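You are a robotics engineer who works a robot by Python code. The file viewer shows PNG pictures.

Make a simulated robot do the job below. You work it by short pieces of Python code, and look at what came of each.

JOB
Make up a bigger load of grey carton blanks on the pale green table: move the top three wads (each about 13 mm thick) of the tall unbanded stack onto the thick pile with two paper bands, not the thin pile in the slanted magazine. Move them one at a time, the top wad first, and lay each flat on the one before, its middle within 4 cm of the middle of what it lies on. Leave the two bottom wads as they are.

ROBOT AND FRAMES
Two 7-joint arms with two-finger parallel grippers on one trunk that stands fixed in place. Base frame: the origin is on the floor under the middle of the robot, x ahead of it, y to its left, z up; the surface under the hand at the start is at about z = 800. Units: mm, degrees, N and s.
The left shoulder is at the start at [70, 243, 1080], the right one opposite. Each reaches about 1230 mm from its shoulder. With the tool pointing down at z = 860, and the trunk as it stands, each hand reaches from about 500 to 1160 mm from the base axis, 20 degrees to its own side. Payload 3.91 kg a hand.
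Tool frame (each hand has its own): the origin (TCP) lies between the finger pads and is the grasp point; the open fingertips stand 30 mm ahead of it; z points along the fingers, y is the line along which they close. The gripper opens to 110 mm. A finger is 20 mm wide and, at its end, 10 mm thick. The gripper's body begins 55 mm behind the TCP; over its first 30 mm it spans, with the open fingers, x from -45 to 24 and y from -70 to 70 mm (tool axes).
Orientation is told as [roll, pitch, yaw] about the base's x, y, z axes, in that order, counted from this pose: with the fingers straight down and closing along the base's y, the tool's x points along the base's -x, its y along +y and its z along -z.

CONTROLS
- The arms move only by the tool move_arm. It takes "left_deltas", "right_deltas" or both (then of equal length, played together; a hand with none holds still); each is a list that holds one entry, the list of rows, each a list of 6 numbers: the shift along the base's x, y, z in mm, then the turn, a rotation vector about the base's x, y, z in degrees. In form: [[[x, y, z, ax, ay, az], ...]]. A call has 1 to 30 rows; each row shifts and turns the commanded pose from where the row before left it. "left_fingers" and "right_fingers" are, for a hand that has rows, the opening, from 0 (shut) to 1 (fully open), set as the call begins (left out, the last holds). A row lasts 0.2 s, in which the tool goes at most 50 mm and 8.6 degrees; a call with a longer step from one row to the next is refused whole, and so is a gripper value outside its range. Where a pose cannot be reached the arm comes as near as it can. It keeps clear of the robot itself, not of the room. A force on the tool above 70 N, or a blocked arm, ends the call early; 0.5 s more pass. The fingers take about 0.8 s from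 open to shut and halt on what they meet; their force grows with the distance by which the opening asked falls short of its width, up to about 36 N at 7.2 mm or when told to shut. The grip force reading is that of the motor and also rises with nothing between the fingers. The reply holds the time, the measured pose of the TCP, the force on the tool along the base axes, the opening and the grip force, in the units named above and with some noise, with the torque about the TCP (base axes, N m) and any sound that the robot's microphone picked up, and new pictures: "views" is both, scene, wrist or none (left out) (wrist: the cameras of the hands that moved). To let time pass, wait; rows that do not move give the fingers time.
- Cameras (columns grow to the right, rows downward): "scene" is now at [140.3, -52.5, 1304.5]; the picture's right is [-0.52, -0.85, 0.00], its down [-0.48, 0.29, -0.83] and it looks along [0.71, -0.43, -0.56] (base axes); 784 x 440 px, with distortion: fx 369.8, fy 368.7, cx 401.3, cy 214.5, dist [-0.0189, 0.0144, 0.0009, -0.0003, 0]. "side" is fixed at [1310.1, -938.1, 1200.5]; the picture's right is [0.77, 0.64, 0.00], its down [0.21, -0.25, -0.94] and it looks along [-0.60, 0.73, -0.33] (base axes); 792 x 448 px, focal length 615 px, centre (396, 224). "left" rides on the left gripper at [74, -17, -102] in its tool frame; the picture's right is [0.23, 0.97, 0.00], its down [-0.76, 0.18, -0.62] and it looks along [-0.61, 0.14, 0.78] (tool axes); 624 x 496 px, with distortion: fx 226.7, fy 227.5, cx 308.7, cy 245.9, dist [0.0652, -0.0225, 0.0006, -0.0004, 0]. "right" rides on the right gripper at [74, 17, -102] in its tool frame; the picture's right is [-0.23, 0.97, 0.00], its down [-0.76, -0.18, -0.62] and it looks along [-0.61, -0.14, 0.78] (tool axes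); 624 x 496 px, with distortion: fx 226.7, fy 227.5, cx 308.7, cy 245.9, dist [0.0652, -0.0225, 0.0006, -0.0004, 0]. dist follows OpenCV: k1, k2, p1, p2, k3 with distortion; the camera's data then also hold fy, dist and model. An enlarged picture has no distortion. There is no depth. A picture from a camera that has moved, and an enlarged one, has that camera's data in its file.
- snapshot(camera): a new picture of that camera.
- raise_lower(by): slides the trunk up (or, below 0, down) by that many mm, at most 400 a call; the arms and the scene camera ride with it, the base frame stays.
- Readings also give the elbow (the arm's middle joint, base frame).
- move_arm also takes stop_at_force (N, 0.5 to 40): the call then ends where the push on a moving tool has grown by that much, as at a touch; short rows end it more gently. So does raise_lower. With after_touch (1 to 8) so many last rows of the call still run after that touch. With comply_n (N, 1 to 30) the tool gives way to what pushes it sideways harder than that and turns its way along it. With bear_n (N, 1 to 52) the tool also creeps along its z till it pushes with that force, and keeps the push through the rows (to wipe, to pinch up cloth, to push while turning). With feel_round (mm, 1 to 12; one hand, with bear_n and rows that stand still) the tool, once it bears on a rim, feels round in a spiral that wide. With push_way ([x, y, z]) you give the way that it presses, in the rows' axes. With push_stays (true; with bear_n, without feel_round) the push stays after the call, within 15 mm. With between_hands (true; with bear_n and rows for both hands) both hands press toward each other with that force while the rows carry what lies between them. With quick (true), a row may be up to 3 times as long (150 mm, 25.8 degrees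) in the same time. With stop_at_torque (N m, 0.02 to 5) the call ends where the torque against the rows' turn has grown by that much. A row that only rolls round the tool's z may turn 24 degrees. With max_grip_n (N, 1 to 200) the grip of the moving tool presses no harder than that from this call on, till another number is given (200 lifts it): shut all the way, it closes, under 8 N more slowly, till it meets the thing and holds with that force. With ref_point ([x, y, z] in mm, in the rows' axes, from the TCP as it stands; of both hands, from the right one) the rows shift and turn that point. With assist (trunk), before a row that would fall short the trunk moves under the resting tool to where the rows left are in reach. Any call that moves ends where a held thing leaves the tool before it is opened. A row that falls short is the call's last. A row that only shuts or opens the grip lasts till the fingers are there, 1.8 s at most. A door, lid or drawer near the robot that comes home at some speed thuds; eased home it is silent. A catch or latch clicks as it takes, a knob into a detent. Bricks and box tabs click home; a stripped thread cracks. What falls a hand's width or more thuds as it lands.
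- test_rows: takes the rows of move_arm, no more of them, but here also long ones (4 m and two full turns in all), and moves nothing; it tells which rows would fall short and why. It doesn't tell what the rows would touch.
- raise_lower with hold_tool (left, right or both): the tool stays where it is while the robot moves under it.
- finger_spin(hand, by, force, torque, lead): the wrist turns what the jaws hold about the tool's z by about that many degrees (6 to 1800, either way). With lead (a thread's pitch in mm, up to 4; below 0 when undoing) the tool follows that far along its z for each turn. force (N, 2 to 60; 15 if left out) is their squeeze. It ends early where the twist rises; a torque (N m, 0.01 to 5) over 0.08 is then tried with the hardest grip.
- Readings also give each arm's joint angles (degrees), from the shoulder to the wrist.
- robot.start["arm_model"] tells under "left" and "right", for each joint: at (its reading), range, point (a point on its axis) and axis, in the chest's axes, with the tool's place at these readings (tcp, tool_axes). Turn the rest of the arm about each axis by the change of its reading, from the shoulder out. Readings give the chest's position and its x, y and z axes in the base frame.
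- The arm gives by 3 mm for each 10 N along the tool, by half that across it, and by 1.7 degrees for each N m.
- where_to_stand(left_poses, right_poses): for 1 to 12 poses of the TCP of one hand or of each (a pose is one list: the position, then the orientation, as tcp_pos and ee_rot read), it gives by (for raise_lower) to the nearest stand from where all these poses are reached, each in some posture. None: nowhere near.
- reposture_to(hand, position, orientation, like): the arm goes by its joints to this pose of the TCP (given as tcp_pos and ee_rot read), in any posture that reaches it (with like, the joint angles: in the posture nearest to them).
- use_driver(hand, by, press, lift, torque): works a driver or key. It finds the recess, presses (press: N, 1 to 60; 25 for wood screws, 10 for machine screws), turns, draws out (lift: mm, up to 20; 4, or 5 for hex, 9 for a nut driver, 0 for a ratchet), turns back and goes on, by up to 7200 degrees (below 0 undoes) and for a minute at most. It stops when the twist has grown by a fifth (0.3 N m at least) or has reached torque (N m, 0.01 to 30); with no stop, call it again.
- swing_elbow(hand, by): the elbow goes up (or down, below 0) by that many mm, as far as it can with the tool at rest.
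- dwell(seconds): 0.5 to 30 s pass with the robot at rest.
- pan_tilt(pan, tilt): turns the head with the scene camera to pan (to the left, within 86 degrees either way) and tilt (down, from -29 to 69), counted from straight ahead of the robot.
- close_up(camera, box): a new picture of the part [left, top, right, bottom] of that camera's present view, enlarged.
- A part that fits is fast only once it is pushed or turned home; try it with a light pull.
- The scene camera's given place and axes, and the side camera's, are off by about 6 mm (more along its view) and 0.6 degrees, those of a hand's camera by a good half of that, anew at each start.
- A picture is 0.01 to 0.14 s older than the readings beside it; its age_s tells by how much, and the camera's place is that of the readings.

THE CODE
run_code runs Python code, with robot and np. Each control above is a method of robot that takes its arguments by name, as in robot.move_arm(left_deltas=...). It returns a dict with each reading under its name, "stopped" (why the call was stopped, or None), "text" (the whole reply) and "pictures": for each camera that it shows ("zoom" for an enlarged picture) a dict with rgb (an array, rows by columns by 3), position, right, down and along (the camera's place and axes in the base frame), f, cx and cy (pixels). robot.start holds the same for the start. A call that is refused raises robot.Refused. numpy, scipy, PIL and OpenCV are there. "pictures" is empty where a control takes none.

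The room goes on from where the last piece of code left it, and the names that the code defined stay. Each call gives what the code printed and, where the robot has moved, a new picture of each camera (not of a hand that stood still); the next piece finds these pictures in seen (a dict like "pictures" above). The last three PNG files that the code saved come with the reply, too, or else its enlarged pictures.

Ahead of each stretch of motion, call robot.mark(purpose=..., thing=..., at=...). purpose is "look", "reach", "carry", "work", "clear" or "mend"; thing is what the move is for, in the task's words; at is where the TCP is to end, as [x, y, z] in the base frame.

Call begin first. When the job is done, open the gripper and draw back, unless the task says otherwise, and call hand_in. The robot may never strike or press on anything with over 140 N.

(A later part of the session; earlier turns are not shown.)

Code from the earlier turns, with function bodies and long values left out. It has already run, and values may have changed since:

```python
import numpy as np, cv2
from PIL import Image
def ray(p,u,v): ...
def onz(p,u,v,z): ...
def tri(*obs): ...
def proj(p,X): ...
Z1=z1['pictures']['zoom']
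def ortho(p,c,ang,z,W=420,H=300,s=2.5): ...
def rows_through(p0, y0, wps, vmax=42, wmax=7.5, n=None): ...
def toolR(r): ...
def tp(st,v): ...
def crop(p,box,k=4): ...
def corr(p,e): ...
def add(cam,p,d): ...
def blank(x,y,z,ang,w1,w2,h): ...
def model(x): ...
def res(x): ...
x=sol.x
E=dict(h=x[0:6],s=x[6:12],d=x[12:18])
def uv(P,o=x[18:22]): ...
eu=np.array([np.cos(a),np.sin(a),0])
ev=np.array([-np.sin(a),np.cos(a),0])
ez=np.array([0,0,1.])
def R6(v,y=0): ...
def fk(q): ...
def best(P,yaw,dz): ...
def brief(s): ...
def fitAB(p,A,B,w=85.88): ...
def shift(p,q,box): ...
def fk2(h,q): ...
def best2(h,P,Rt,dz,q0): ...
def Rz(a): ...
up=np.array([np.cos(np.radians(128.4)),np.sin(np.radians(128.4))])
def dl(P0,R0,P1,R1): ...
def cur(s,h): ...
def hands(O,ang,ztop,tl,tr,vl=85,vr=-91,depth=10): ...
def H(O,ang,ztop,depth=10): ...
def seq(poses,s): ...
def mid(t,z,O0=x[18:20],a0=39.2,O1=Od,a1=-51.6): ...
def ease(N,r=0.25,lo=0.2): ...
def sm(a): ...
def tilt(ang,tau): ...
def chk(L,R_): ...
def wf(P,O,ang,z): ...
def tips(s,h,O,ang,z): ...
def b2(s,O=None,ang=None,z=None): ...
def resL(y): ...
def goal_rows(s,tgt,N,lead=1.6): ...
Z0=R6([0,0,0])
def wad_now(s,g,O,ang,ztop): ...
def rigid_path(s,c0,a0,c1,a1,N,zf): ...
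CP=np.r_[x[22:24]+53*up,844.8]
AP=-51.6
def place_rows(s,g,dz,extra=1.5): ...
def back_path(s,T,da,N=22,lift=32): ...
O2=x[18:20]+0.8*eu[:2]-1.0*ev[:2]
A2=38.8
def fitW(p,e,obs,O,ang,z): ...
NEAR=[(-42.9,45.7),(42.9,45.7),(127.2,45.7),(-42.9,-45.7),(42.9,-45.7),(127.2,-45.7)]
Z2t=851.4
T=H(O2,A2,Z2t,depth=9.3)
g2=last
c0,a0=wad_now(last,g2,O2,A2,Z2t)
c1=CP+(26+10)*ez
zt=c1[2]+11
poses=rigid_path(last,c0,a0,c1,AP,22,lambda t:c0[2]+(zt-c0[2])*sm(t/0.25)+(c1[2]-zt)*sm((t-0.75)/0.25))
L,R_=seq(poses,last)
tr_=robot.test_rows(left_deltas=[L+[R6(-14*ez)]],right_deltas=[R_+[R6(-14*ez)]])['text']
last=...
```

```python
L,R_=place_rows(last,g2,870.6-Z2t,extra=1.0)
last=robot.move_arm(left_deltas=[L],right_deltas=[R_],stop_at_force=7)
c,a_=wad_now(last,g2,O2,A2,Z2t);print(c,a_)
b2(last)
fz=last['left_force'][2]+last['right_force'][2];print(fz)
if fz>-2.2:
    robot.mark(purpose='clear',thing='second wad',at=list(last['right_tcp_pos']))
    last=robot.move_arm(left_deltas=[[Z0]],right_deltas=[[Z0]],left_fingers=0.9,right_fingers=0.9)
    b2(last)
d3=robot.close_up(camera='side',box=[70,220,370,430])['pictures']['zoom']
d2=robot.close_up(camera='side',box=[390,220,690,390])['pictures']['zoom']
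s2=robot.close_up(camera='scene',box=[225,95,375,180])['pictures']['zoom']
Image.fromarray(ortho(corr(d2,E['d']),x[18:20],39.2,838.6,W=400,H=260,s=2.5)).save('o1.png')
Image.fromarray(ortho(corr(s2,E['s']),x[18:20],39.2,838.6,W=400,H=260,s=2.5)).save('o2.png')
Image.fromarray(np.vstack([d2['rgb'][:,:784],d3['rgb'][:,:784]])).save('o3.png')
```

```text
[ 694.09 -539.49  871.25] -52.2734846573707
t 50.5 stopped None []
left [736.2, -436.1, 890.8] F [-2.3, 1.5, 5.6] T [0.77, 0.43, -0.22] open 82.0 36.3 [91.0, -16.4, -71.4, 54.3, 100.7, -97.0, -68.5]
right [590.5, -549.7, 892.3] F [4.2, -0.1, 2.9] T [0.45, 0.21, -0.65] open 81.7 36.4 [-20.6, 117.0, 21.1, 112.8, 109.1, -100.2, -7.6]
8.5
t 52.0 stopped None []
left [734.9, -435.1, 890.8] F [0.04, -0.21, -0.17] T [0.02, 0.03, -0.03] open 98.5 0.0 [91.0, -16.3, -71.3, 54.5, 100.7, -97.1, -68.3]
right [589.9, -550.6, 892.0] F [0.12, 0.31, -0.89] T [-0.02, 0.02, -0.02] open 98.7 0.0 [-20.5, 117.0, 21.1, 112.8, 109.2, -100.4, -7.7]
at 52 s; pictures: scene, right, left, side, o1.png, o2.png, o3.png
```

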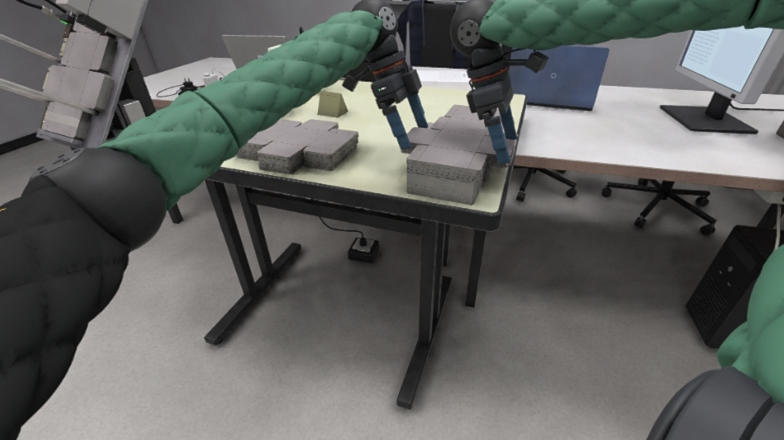

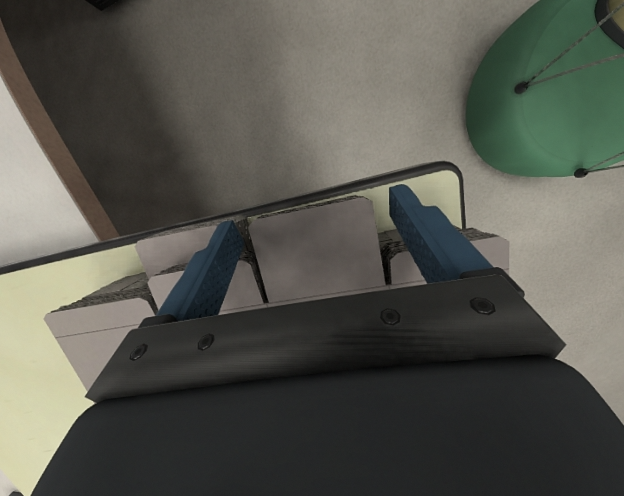

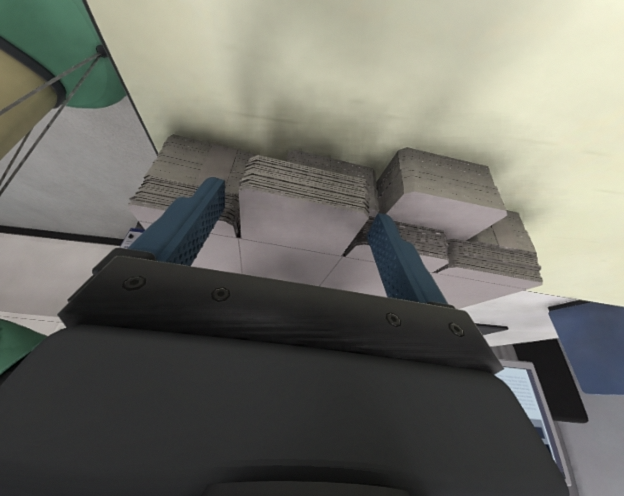

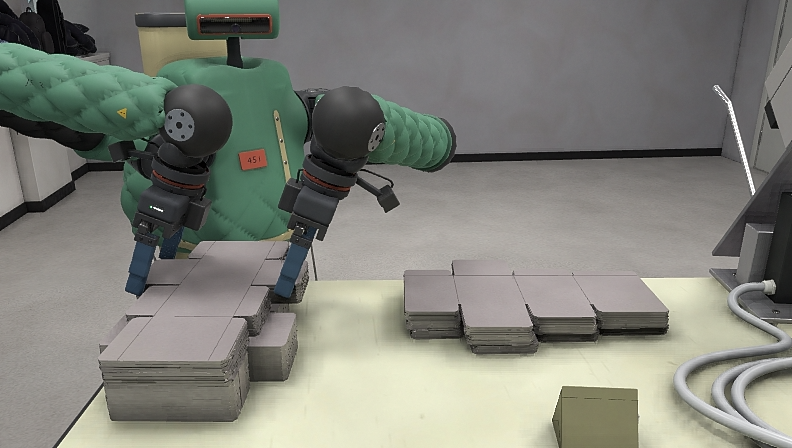

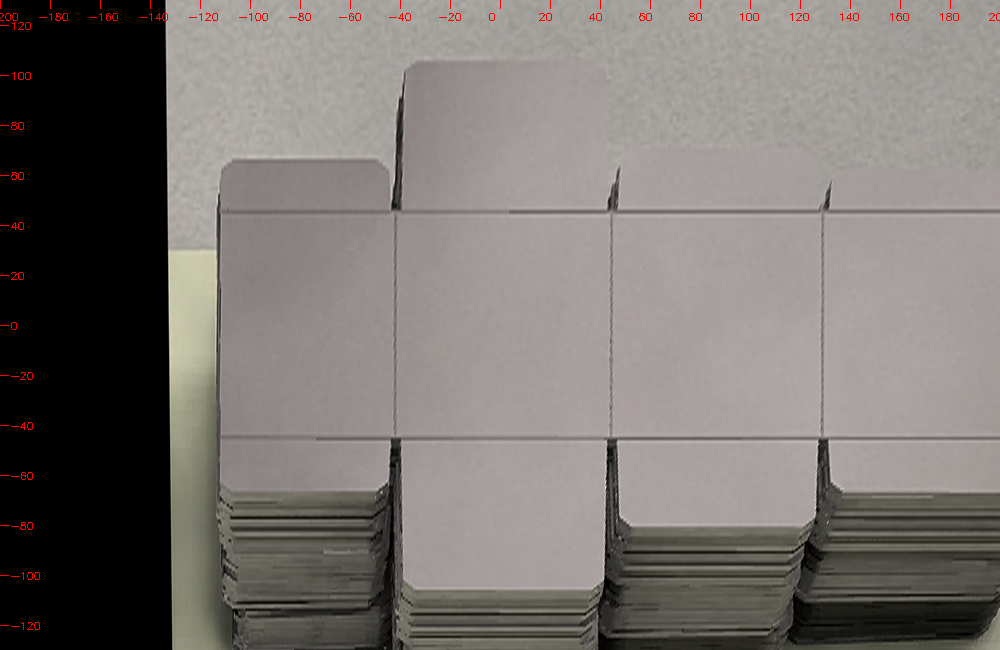

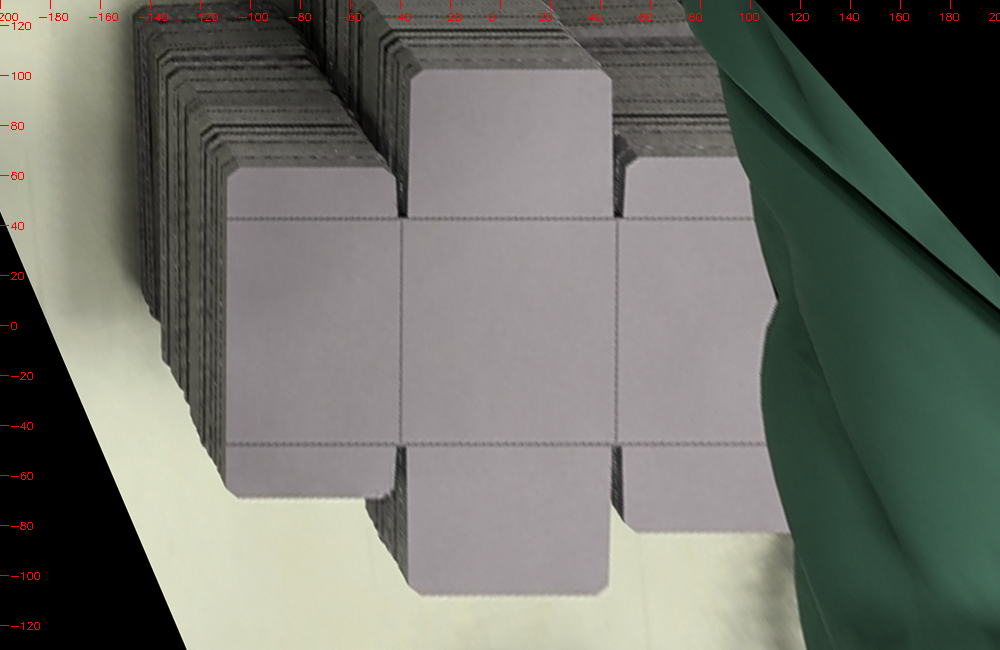

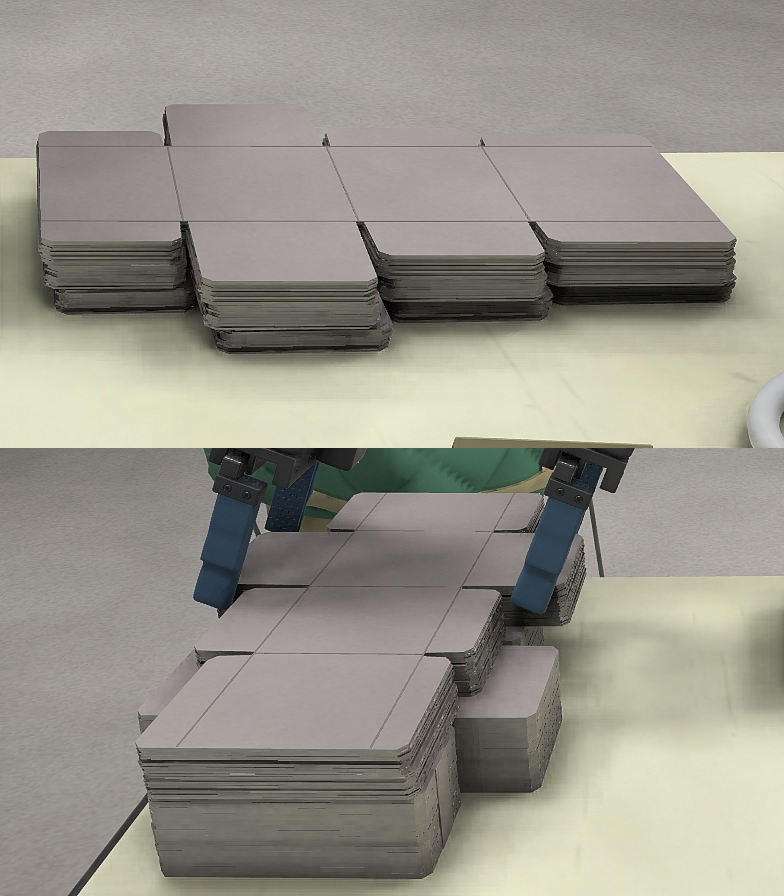

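```python
O3=x[18:20]+1.0*eu[:2]-0.3*ev[:2];A3=39.2;Z3t=838.5;VL=85;VR=-97.5
T=H(O3,A3,Z3t+25)
poses=back_path(last,T,A3-AP,N=20)
L,R_=seq(poses,last)
tr_=robot.test_rows(left_deltas=[L+[R6(-27*ez)]],right_deltas=[R_+[R6(-27*ez)]])['text'];print(tr_)
if 'every row is in reach' in tr_:
    robot.mark(purpose='reach',thing='third wad of the tall unbanded stack',at=(T[2]-25*ez).tolist())
    last=robot.move_arm(left_deltas=[L],right_deltas=[R_])
    b2(last,O3,A3,Z3t)
    hl=robot.close_up(camera='left',box=[180,130,460,352])['pictures']['zoom']
    hr=robot.close_up(camera='right',box=[180,130,460,352])['pictures']['zoom']
```

```text
every row is in reach
t 56.4 stopped None []
left [864.1, -190.4, 883.8] F [0.5, 0.1, -0.1] T [-0.01, 0.0, 0.03] open 98.5 0.1 [91.9, 11.1, -77.0, 81.0, 82.0, -82.5, 18.7]
     tip u -0.3 v 83.4 low 13.7 yaw 0.0 roll 0.1
right [979.1, -328.5, 880.7] F [0.8, 0.0, 1.0] T [-0.03, 0.03, -0.02] open 98.7 0.1 [-62.0, 146.0, 57.6, 76.6, 93.0, -79.3, -91.4]
     tip u 1.5 v -96.7 low 10.7 yaw 0.2 roll -0.1
at 56 s; pictures: scene, right, left, side, 119_zoom.png, 120_zoom.png
```

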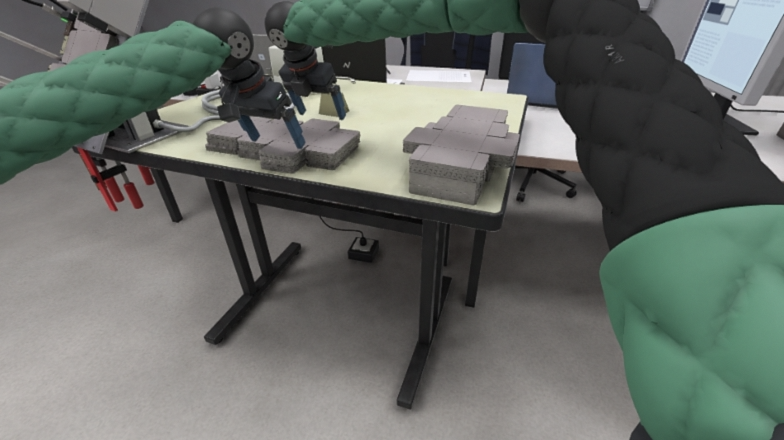

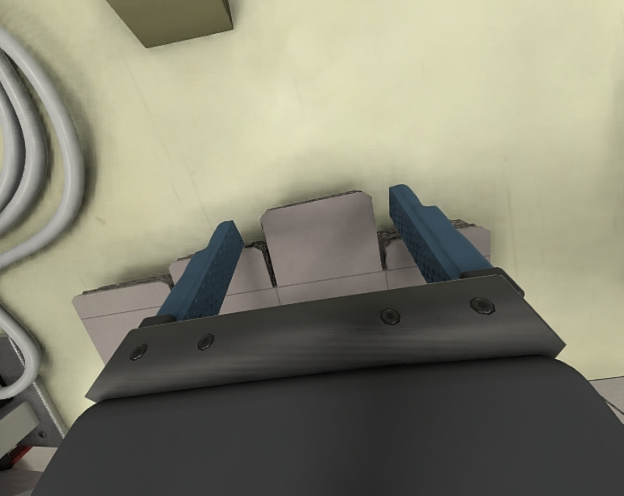

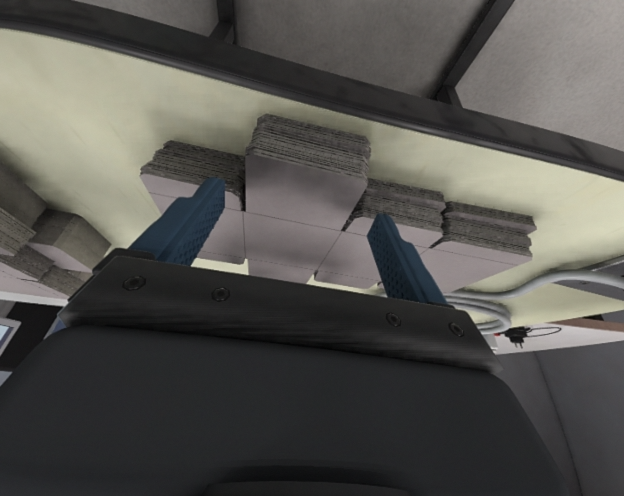

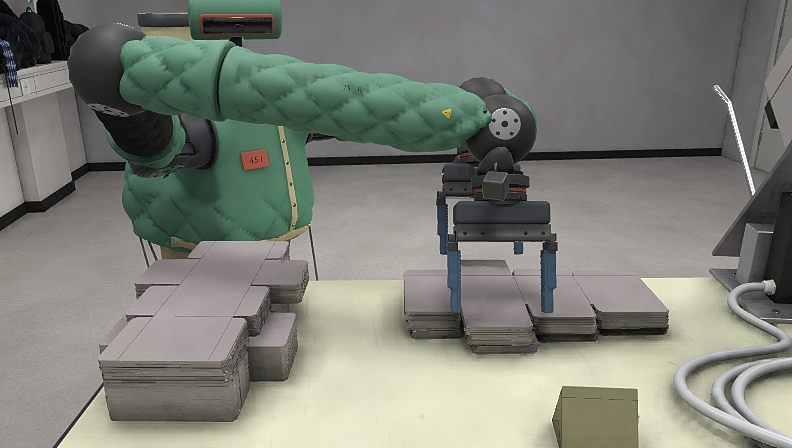

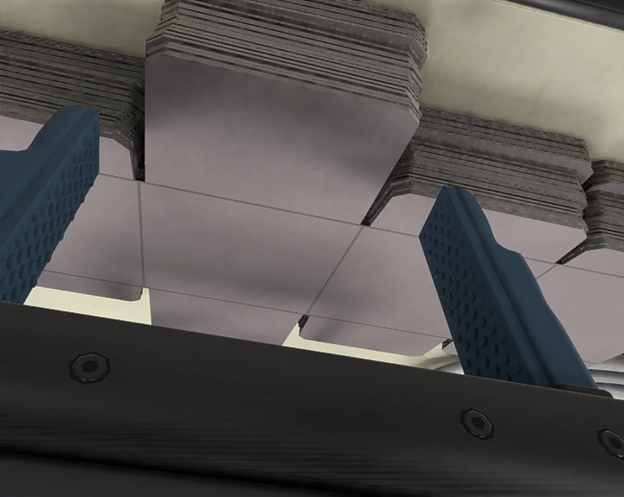

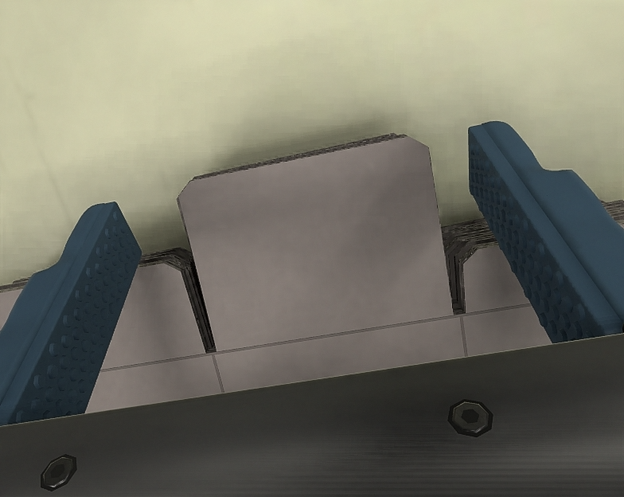

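```python
print('left',fitW(hl,E['l'],list(zip(NEAR,[(139,181),(363,225),(556,264),(143,287),(308,315),(452,340)])),O3,A3,Z3t))
print('right',fitW(hr,E['h'],list(zip([(42.9,-45.7),(-42.9,-45.7)],[(213,353),(460,315)])),O3,A3,Z3t))
q=corr(hr,E['h'])
for n,p_ in dict(mid=(166,263),end=(479,249),f1=(191,182),f2=(413,138),c1=(178,198),c2=(429,147)).items(): print(n,wf(onz(q,*p_,Z3t),O3,A3,Z3t))
```

```text
left (array([-3.2 ,  0.09,  0.43, -0.01]), np.float64(2.3))
right (array([ 2.19,  0.06, -0.58, -0.27]), np.float64(0.0))
mid [ 52.28 -81.31   0.  ]
end [-49.32 -67.11   0.  ]
f1 [  36.68 -106.06    0.  ]
f2 [ -34.03 -105.42    0.  ]
c1 [  42.27 -101.89    0.  ]
c2 [ -38.33 -101.8     0.  ]
at 56 s; pictures: none, as the robot has not moved
```

```python
Z3t=838.7;VL=85;VR=-97.6
T=H(O3,A3,Z3t,depth=9.7);T[0]=T[0]-1.2*eu;T[2]=T[2]+0.3*eu
L,R_=goal_rows(last,T,5)
robot.mark(purpose='reach',thing='third wad of the tall unbanded stack',at=T[2].tolist())
last=robot.move_arm(left_deltas=[L],right_deltas=[R_],stop_at_force=6)
b2(last,O3,A3,Z3t)
s2=robot.close_up(camera='scene',box=[230,105,340,175])['pictures']['zoom']
d2=robot.close_up(camera='side',box=[430,265,580,350])['pictures']['zoom']
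```

```text
t 57.8 stopped None []
left [863.8, -188.1, 860.6] F [0.0, -0.1, 0.2] T [-0.02, -0.04, -0.04] open 98.5 0.0 [90.2, 11.7, -77.4, 82.3, 80.7, -81.1, 19.3]
     tip u 0.8 v 85.1 low -9.7 yaw 0.0 roll -0.2
right [979.0, -332.3, 861.6] F [0.7, 0.2, -0.9] T [0.02, -0.02, -0.01] open 98.7 0.0 [-63.0, 145.8, 57.1, 76.9, 92.9, -78.2, -91.1]
     tip u -1.0 v -99.3 low -8.7 yaw 0.3 roll -0.1
at 58 s; pictures: scene, right, left, side, 123_zoom.png, 124_zoom.png
```

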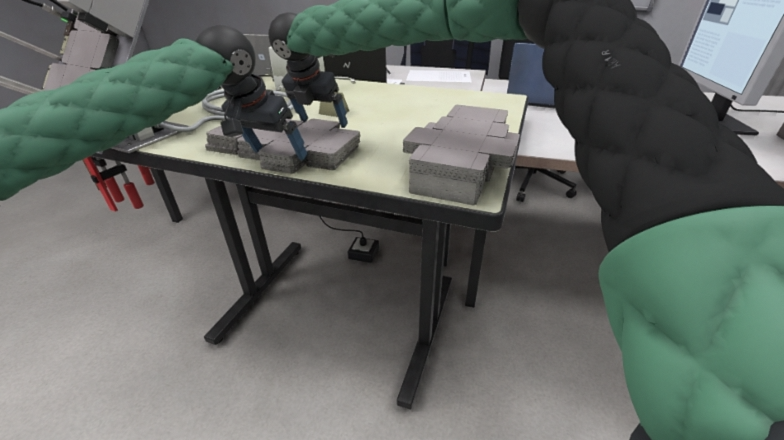

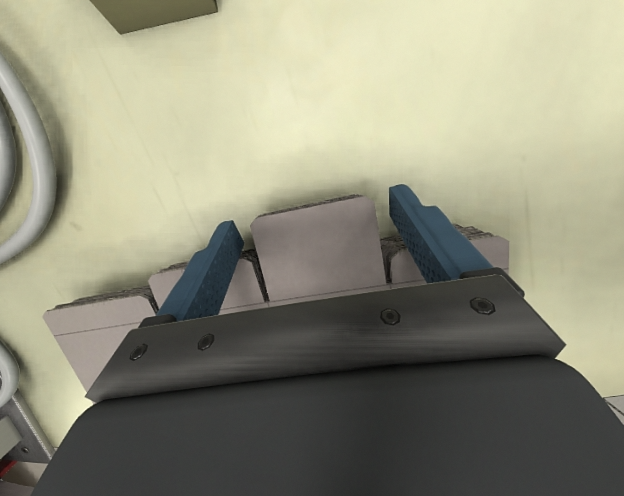

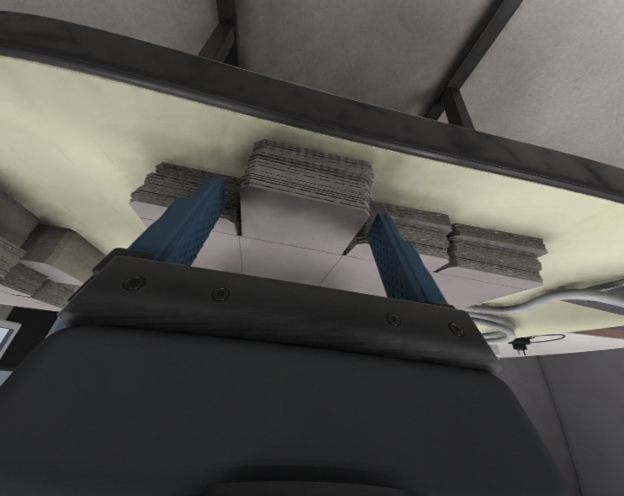

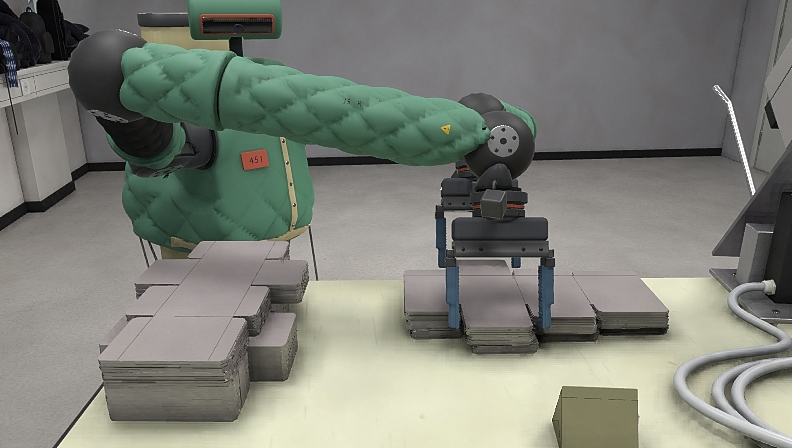

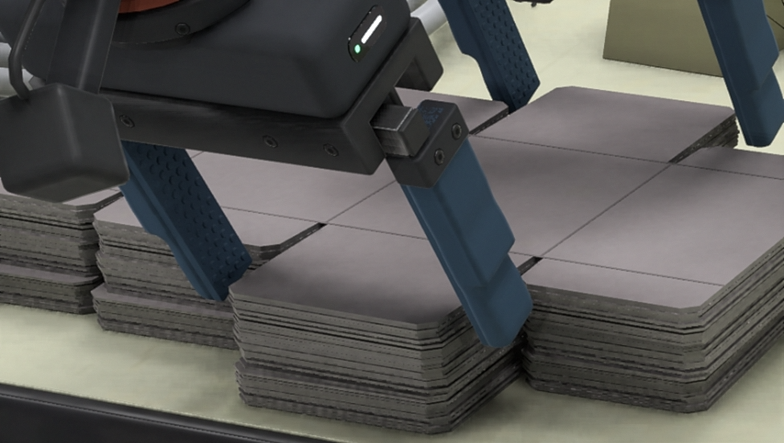

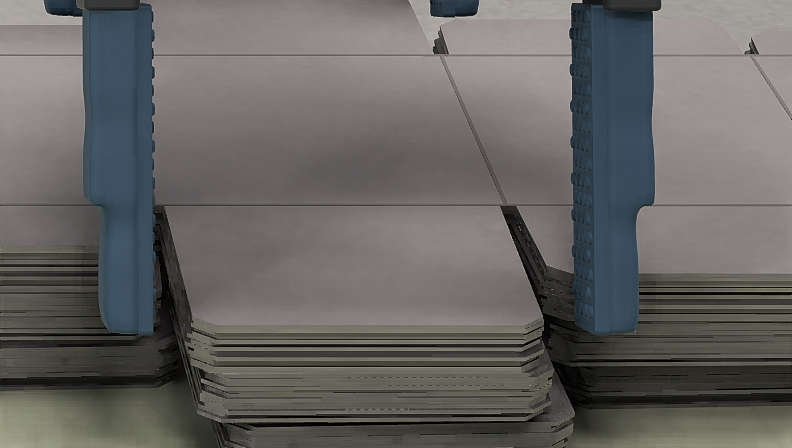

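```python
last=robot.move_arm(left_deltas=[[R6(-0.6*eu)]+[Z0]*3],right_deltas=[[R6(-0.9*ez+0.9*ev+0.4*eu)]+[Z0]*3],left_fingers=0.0,right_fingers=0.0)
b2(last,O3,A3,Z3t);g3=last
if 76<last['left_opening']<86 and 76<last['right_opening']<86 and min(last['left_grip_force'],last['right_grip_force'])>30:
    robot.mark(purpose='carry',thing='third wad',at=(np.array(last['right_tcp_pos'])+36*ez).tolist())
    up_=[R6(d*ez) for d in(3,8,11,9,5)]
    last=robot.move_arm(left_deltas=[up_],right_deltas=[up_])
    b2(last,O3,A3,Z3t)
d2=robot.close_up(camera='side',box=[390,200,690,370])['pictures']['zoom']
```

```text
t 58.9 stopped None []
left [862.5, -189.7, 859.7] F [0.16, 2.22, -0.13] T [0.2, -0.11, 0.27] open 81.5 36.0 [90.2, 11.6, -77.4, 82.2, 80.6, -81.2, 19.4]
     tip u -1.2 v 84.7 low -10.6 yaw 0.0 roll -0.2
right [978.6, -331.9, 861.5] F [-0.02, -3.08, 2.66] T [-0.4, 0.39, -0.31] open 81.8 36.2 [-63.0, 145.7, 57.2, 77.0, 92.9, -77.9, -91.1]
     tip u -0.9 v -98.7 low -8.8 yaw 0.4 roll 0.2
t 60.4 stopped None []
left [863.0, -188.3, 896.2] F [0.0, 1.0, -2.1] T [0.13, 0.04, 0.09] open 81.5 36.0 [92.1, 11.0, -75.8, 81.0, 82.2, -83.6, 19.0]
     tip u -0.0 v 85.6 low 25.9 yaw 0.2 roll -0.4
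right [978.6, -329.7, 898.4] F [-0.1, -0.8, -2.0] T [-0.21, 0.17, 0.03] open 81.8 35.6 [-61.4, 145.9, 58.4, 75.8, 94.0, -80.6, -92.8]
     tip u 0.4 v -96.9 low 28.1 yaw 0.4 roll -0.0
at 60 s; pictures: scene, right, left, side, 128_zoom.png
```

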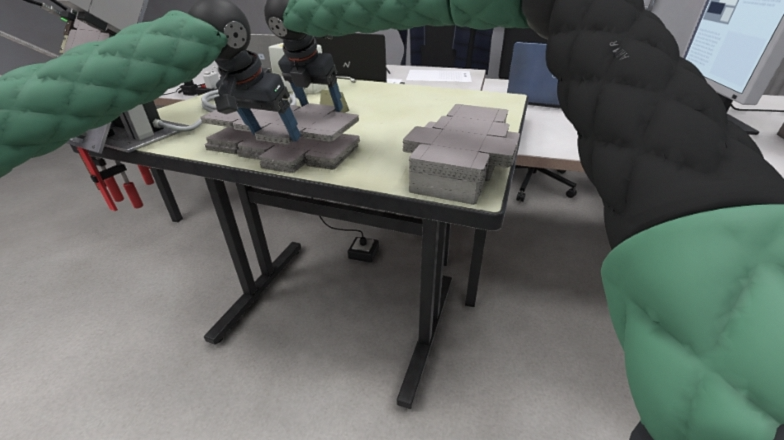

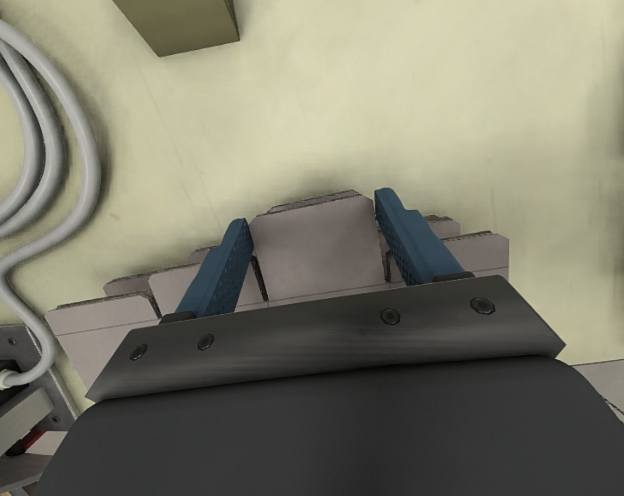

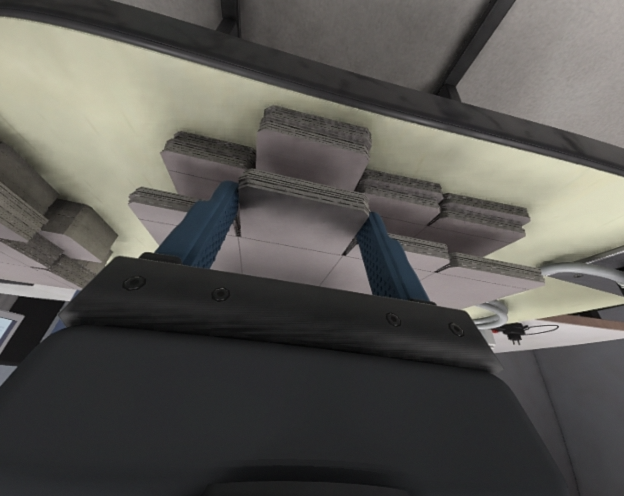

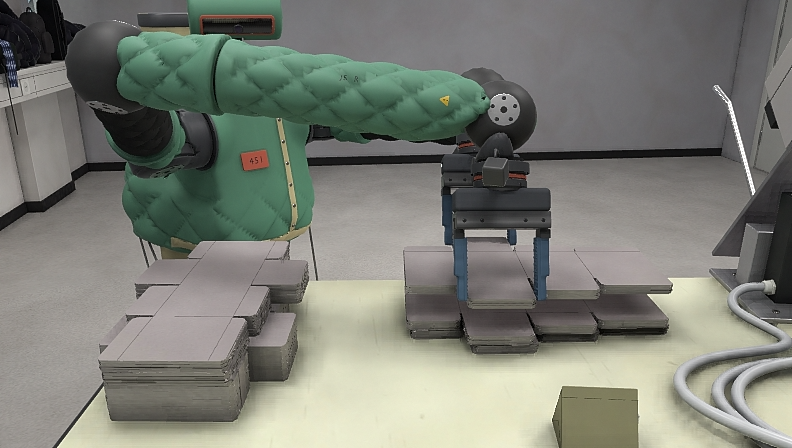

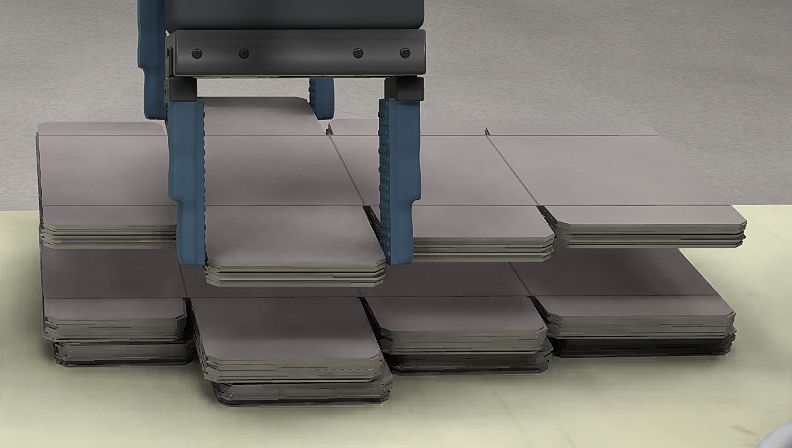

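```python
c0,a0=wad_now(last,g3,O3,A3,Z3t);print(c0,a0)
c1=CP+(39.4+10)*ez;zt=c1[2]+11
poses=rigid_path(last,c0,a0,c1,AP,22,lambda t:c0[2]+(zt-c0[2])*np.sin(min(1,t/0.16)*np.pi/2)+(c1[2]-zt)*sm((t-0.75)/0.25))
L,R_=seq(poses,last)
tr_=robot.test_rows(left_deltas=[L+[R6(-14*ez)]],right_deltas=[R_+[R6(-14*ez)]])['text'];print(tr_)
if 'every row is in reach' in tr_:
    robot.mark(purpose='carry',thing='third wad onto the second on the banded pile',at=(poses[-1][2]-10*ez).tolist())
    last=robot.move_arm(left_deltas=[L],right_deltas=[R_])
    c,a_=wad_now(last,g3,O3,A3,Z3t);print(c,a_,CP)
    b2(last)
    d2=robot.close_up(camera='side',box=[70,210,370,430])['pictures']['zoom']
    s2=robot.close_up(camera='scene',box=[380,85,560,215])['pictures']['zoom']
```

```text
[ 966.16 -227.45  875.4 ] 39.23721942763068
every row is in reach
[ 693.75 -540.52  891.95] -51.88704725960329 [ 694.29 -538.77  844.8 ]
t 65.1 stopped None []
left [734.6, -438.4, 912.2] F [1.1, 1.8, -1.1] T [-0.24, -0.11, 0.13] open 81.5 36.2 [92.6, -17.2, -70.3, 52.8, 101.4, -98.7, -68.0]
right [591.6, -550.7, 915.5] F [-2.2, -1.6, -3.4] T [0.4, 0.26, -0.18] open 81.8 36.4 [-19.0, 118.5, 20.8, 111.5, 111.3, -101.7, -9.3]
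at 65 s; pictures: scene, right, left, side, 132_zoom.png, 133_zoom.png
```

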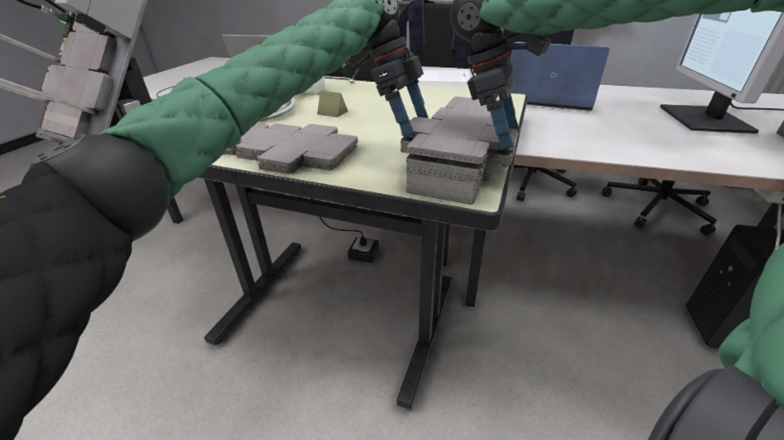

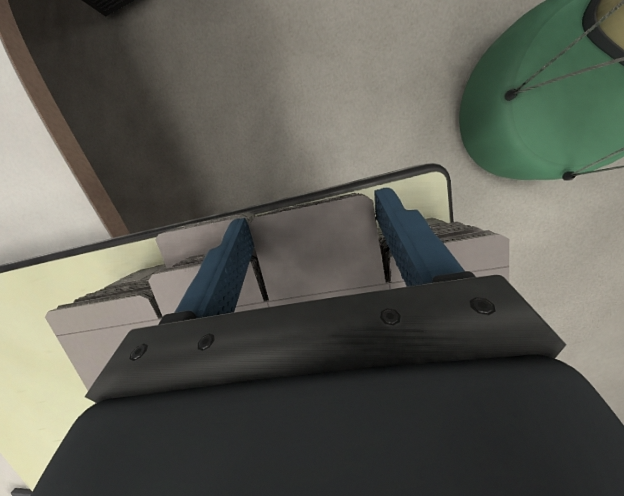

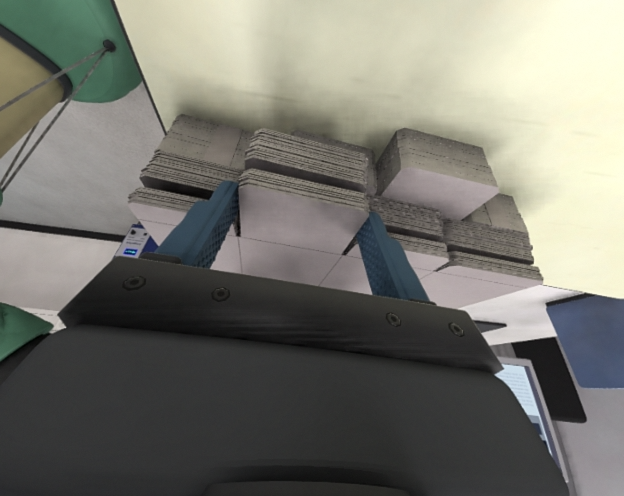

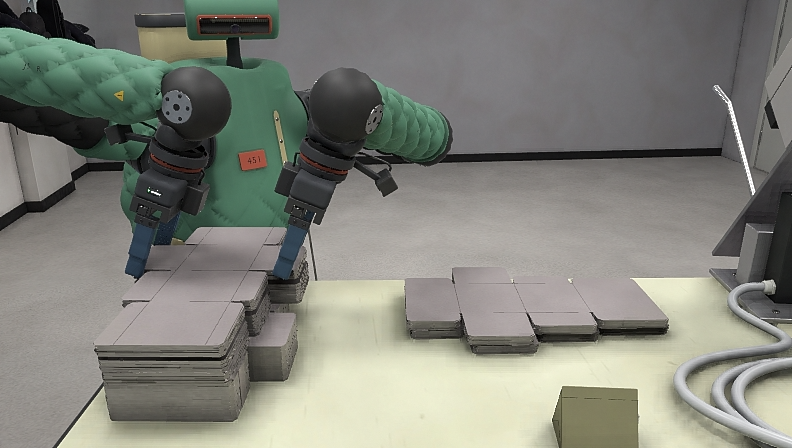

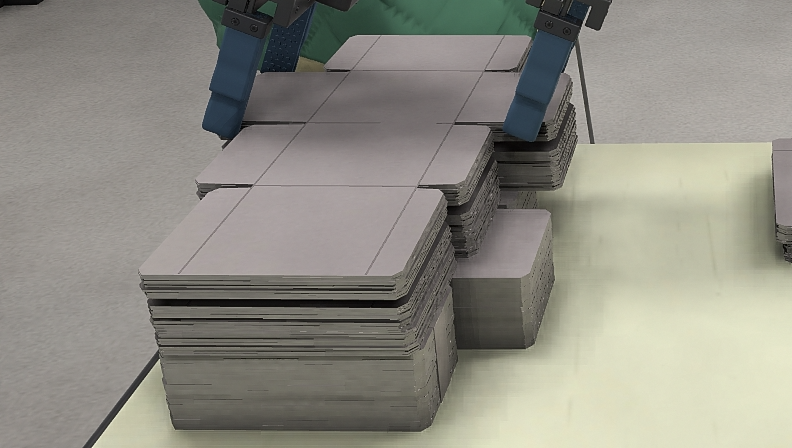

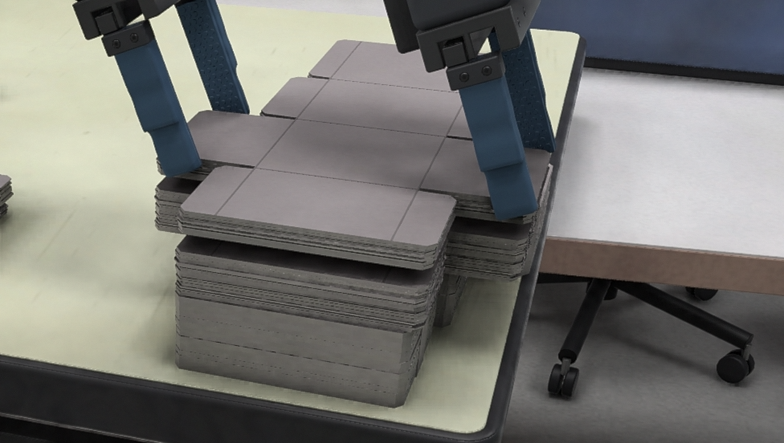

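```python
L,R_=place_rows(last,g3,884.0-Z3t,extra=1.0)
for rr_ in(L,R_):
    for r_,k in zip(rr_,[.5,.35,.15,0,0]): r_[0]+=0.8*k;r_[1]+=1.6*k
last=robot.move_arm(left_deltas=[L],right_deltas=[R_],stop_at_force=7)
c,a_=wad_now(last,g3,O3,A3,Z3t);print(c,a_)
b2(last)
fz=last['left_force'][2]+last['right_force'][2];print(fz)
if fz>-2.2:
    robot.mark(purpose='clear',thing='third wad',at=list(last['right_tcp_pos']))
    last=robot.move_arm(left_deltas=[[Z0]],right_deltas=[[Z0]],left_fingers=1.0,right_fingers=1.0)
    b2(last)
d3=robot.close_up(camera='side',box=[70,210,370,430])['pictures']['zoom']
```

```text
[ 695.42 -537.87  885.05] -51.61036455619147
t 66.4 stopped None []
left [736.1, -435.3, 905.7] F [0.5, 2.8, -1.0] T [-0.44, -0.56, 0.22] open 81.5 36.4 [92.0, -16.8, -70.5, 53.5, 100.9, -98.1, -68.1]
right [593.0, -548.8, 908.2] F [0.3, -1.2, 0.1] T [0.23, 0.19, -0.12] open 81.8 36.0 [-19.6, 118.6, 20.7, 111.9, 110.6, -100.7, -8.7]
-0.9
t 67.5 stopped None []
left [735.3, -434.8, 907.1] F [0.63, 0.47, -0.88] T [0.01, 0.0, 0.01] open 109.7 0.0 [92.0, -16.7, -70.4, 53.6, 100.9, -98.2, -68.0]
right [593.6, -548.1, 907.5] F [-0.81, -0.73, -0.11] T [0.0, -0.01, 0.02] open 109.7 0.2 [-19.7, 118.7, 20.7, 111.8, 110.7, -100.6, -8.8]
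at 68 s; pictures: scene, right, left, side, 137_zoom.png
```

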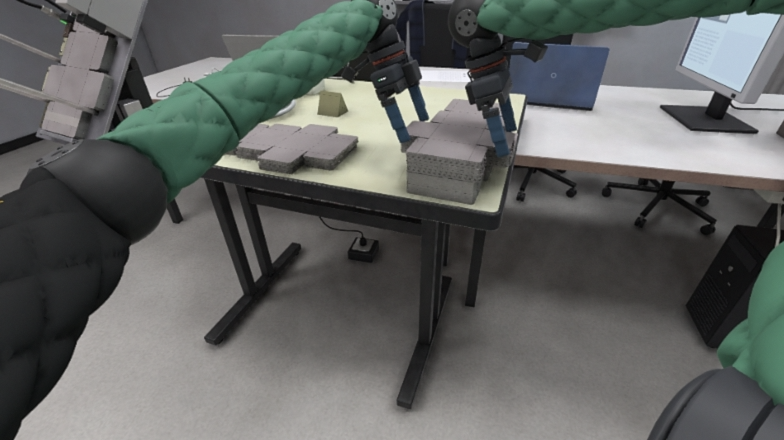

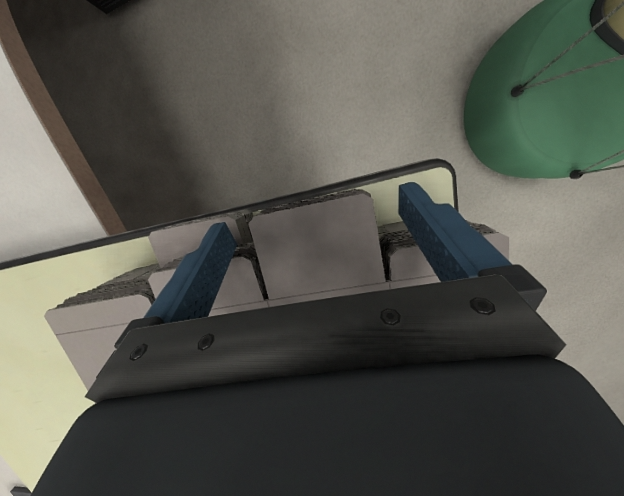

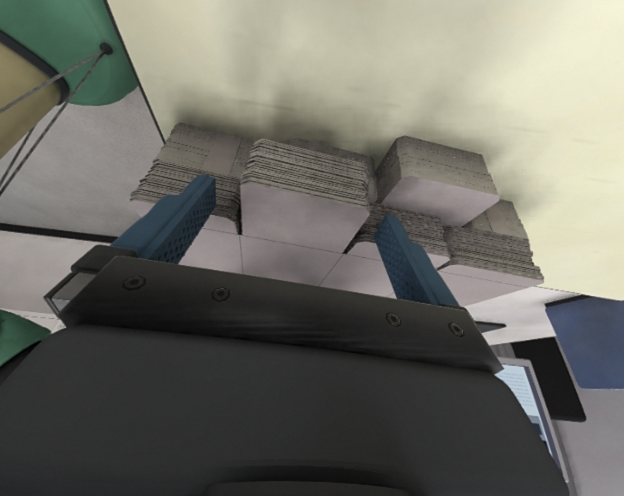

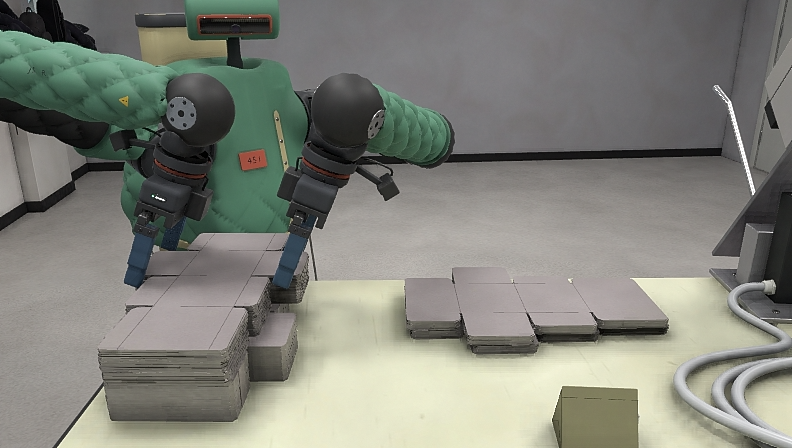

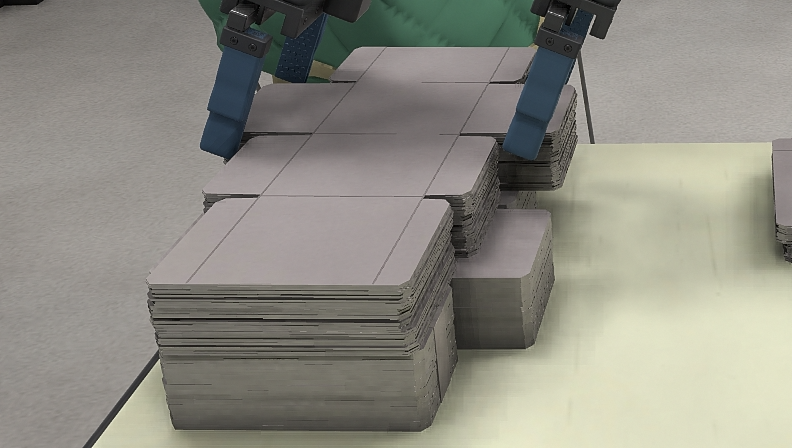

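```python
N=9;e=ease(N,0.3,0.3);pl,rl=cur(last,'left');pr,rr=cur(last,'right');poses=[]
for t in e[1:]:
    h=sm((t-0.2)/0.8);zz=110*np.sin(t*np.pi/2)
    poses.append((pl+h*np.array([-10,120,0])+zz*ez,rl,pr+h*np.array([-40,-30,0])+zz*ez,rr))
L,R_=seq(poses,last)
tr_=robot.test_rows(left_deltas=[L],right_deltas=[R_])['text'];print(tr_)
if 'every row is in reach' in tr_:
    robot.mark(purpose='clear',thing='the finished load of blanks',at=poses[-1][2].tolist())
    last=robot.move_arm(left_deltas=[L],right_deltas=[R_]);b2(last)
d3=robot.close_up(camera='side',box=[70,210,370,430])['pictures']['zoom']
s3=robot.close_up(camera='scene',box=[380,85,560,215])['pictures']['zoom']
d4=robot.close_up(camera='side',box=[390,220,690,390])['pictures']['zoom']
Image.fromarray(np.vstack([ortho(corr(d3,E['d']),x[22:24]+54*up,128.4,884.5,W=420,H=260,s=2),ortho(corr(s3,E['s']),x[22:24]+54*up,128.4,884.5,W=420,H=260,s=2)])).save('o1.png')
Image.fromarray(np.vstack([d3['rgb'][:,:784],s3['rgb'][:,:784]])).save('o2.png')
Image.fromarray(np.vstack([Z1['rgb'],d4['rgb']])).save('o3.png')
```

```text
every row is in reach
t 69.8 stopped None []
left [725.8, -314.4, 1016.4] F [-1.0, 0.7, -0.7] T [-0.01, -0.01, -0.01] open 109.7 0.1 [97.8, -4.5, -68.7, 67.0, 110.0, -102.6, -62.5]
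right [553.1, -576.1, 1014.9] F [-0.9, -0.5, -0.8] T [0.0, -0.02, -0.02] open 109.7 0.0 [-2.4, 129.0, 5.4, 109.8, 120.1, -99.8, -19.4]
at 70 s; pictures: scene, right, left, side, o1.png, o2.png, o3.png
```

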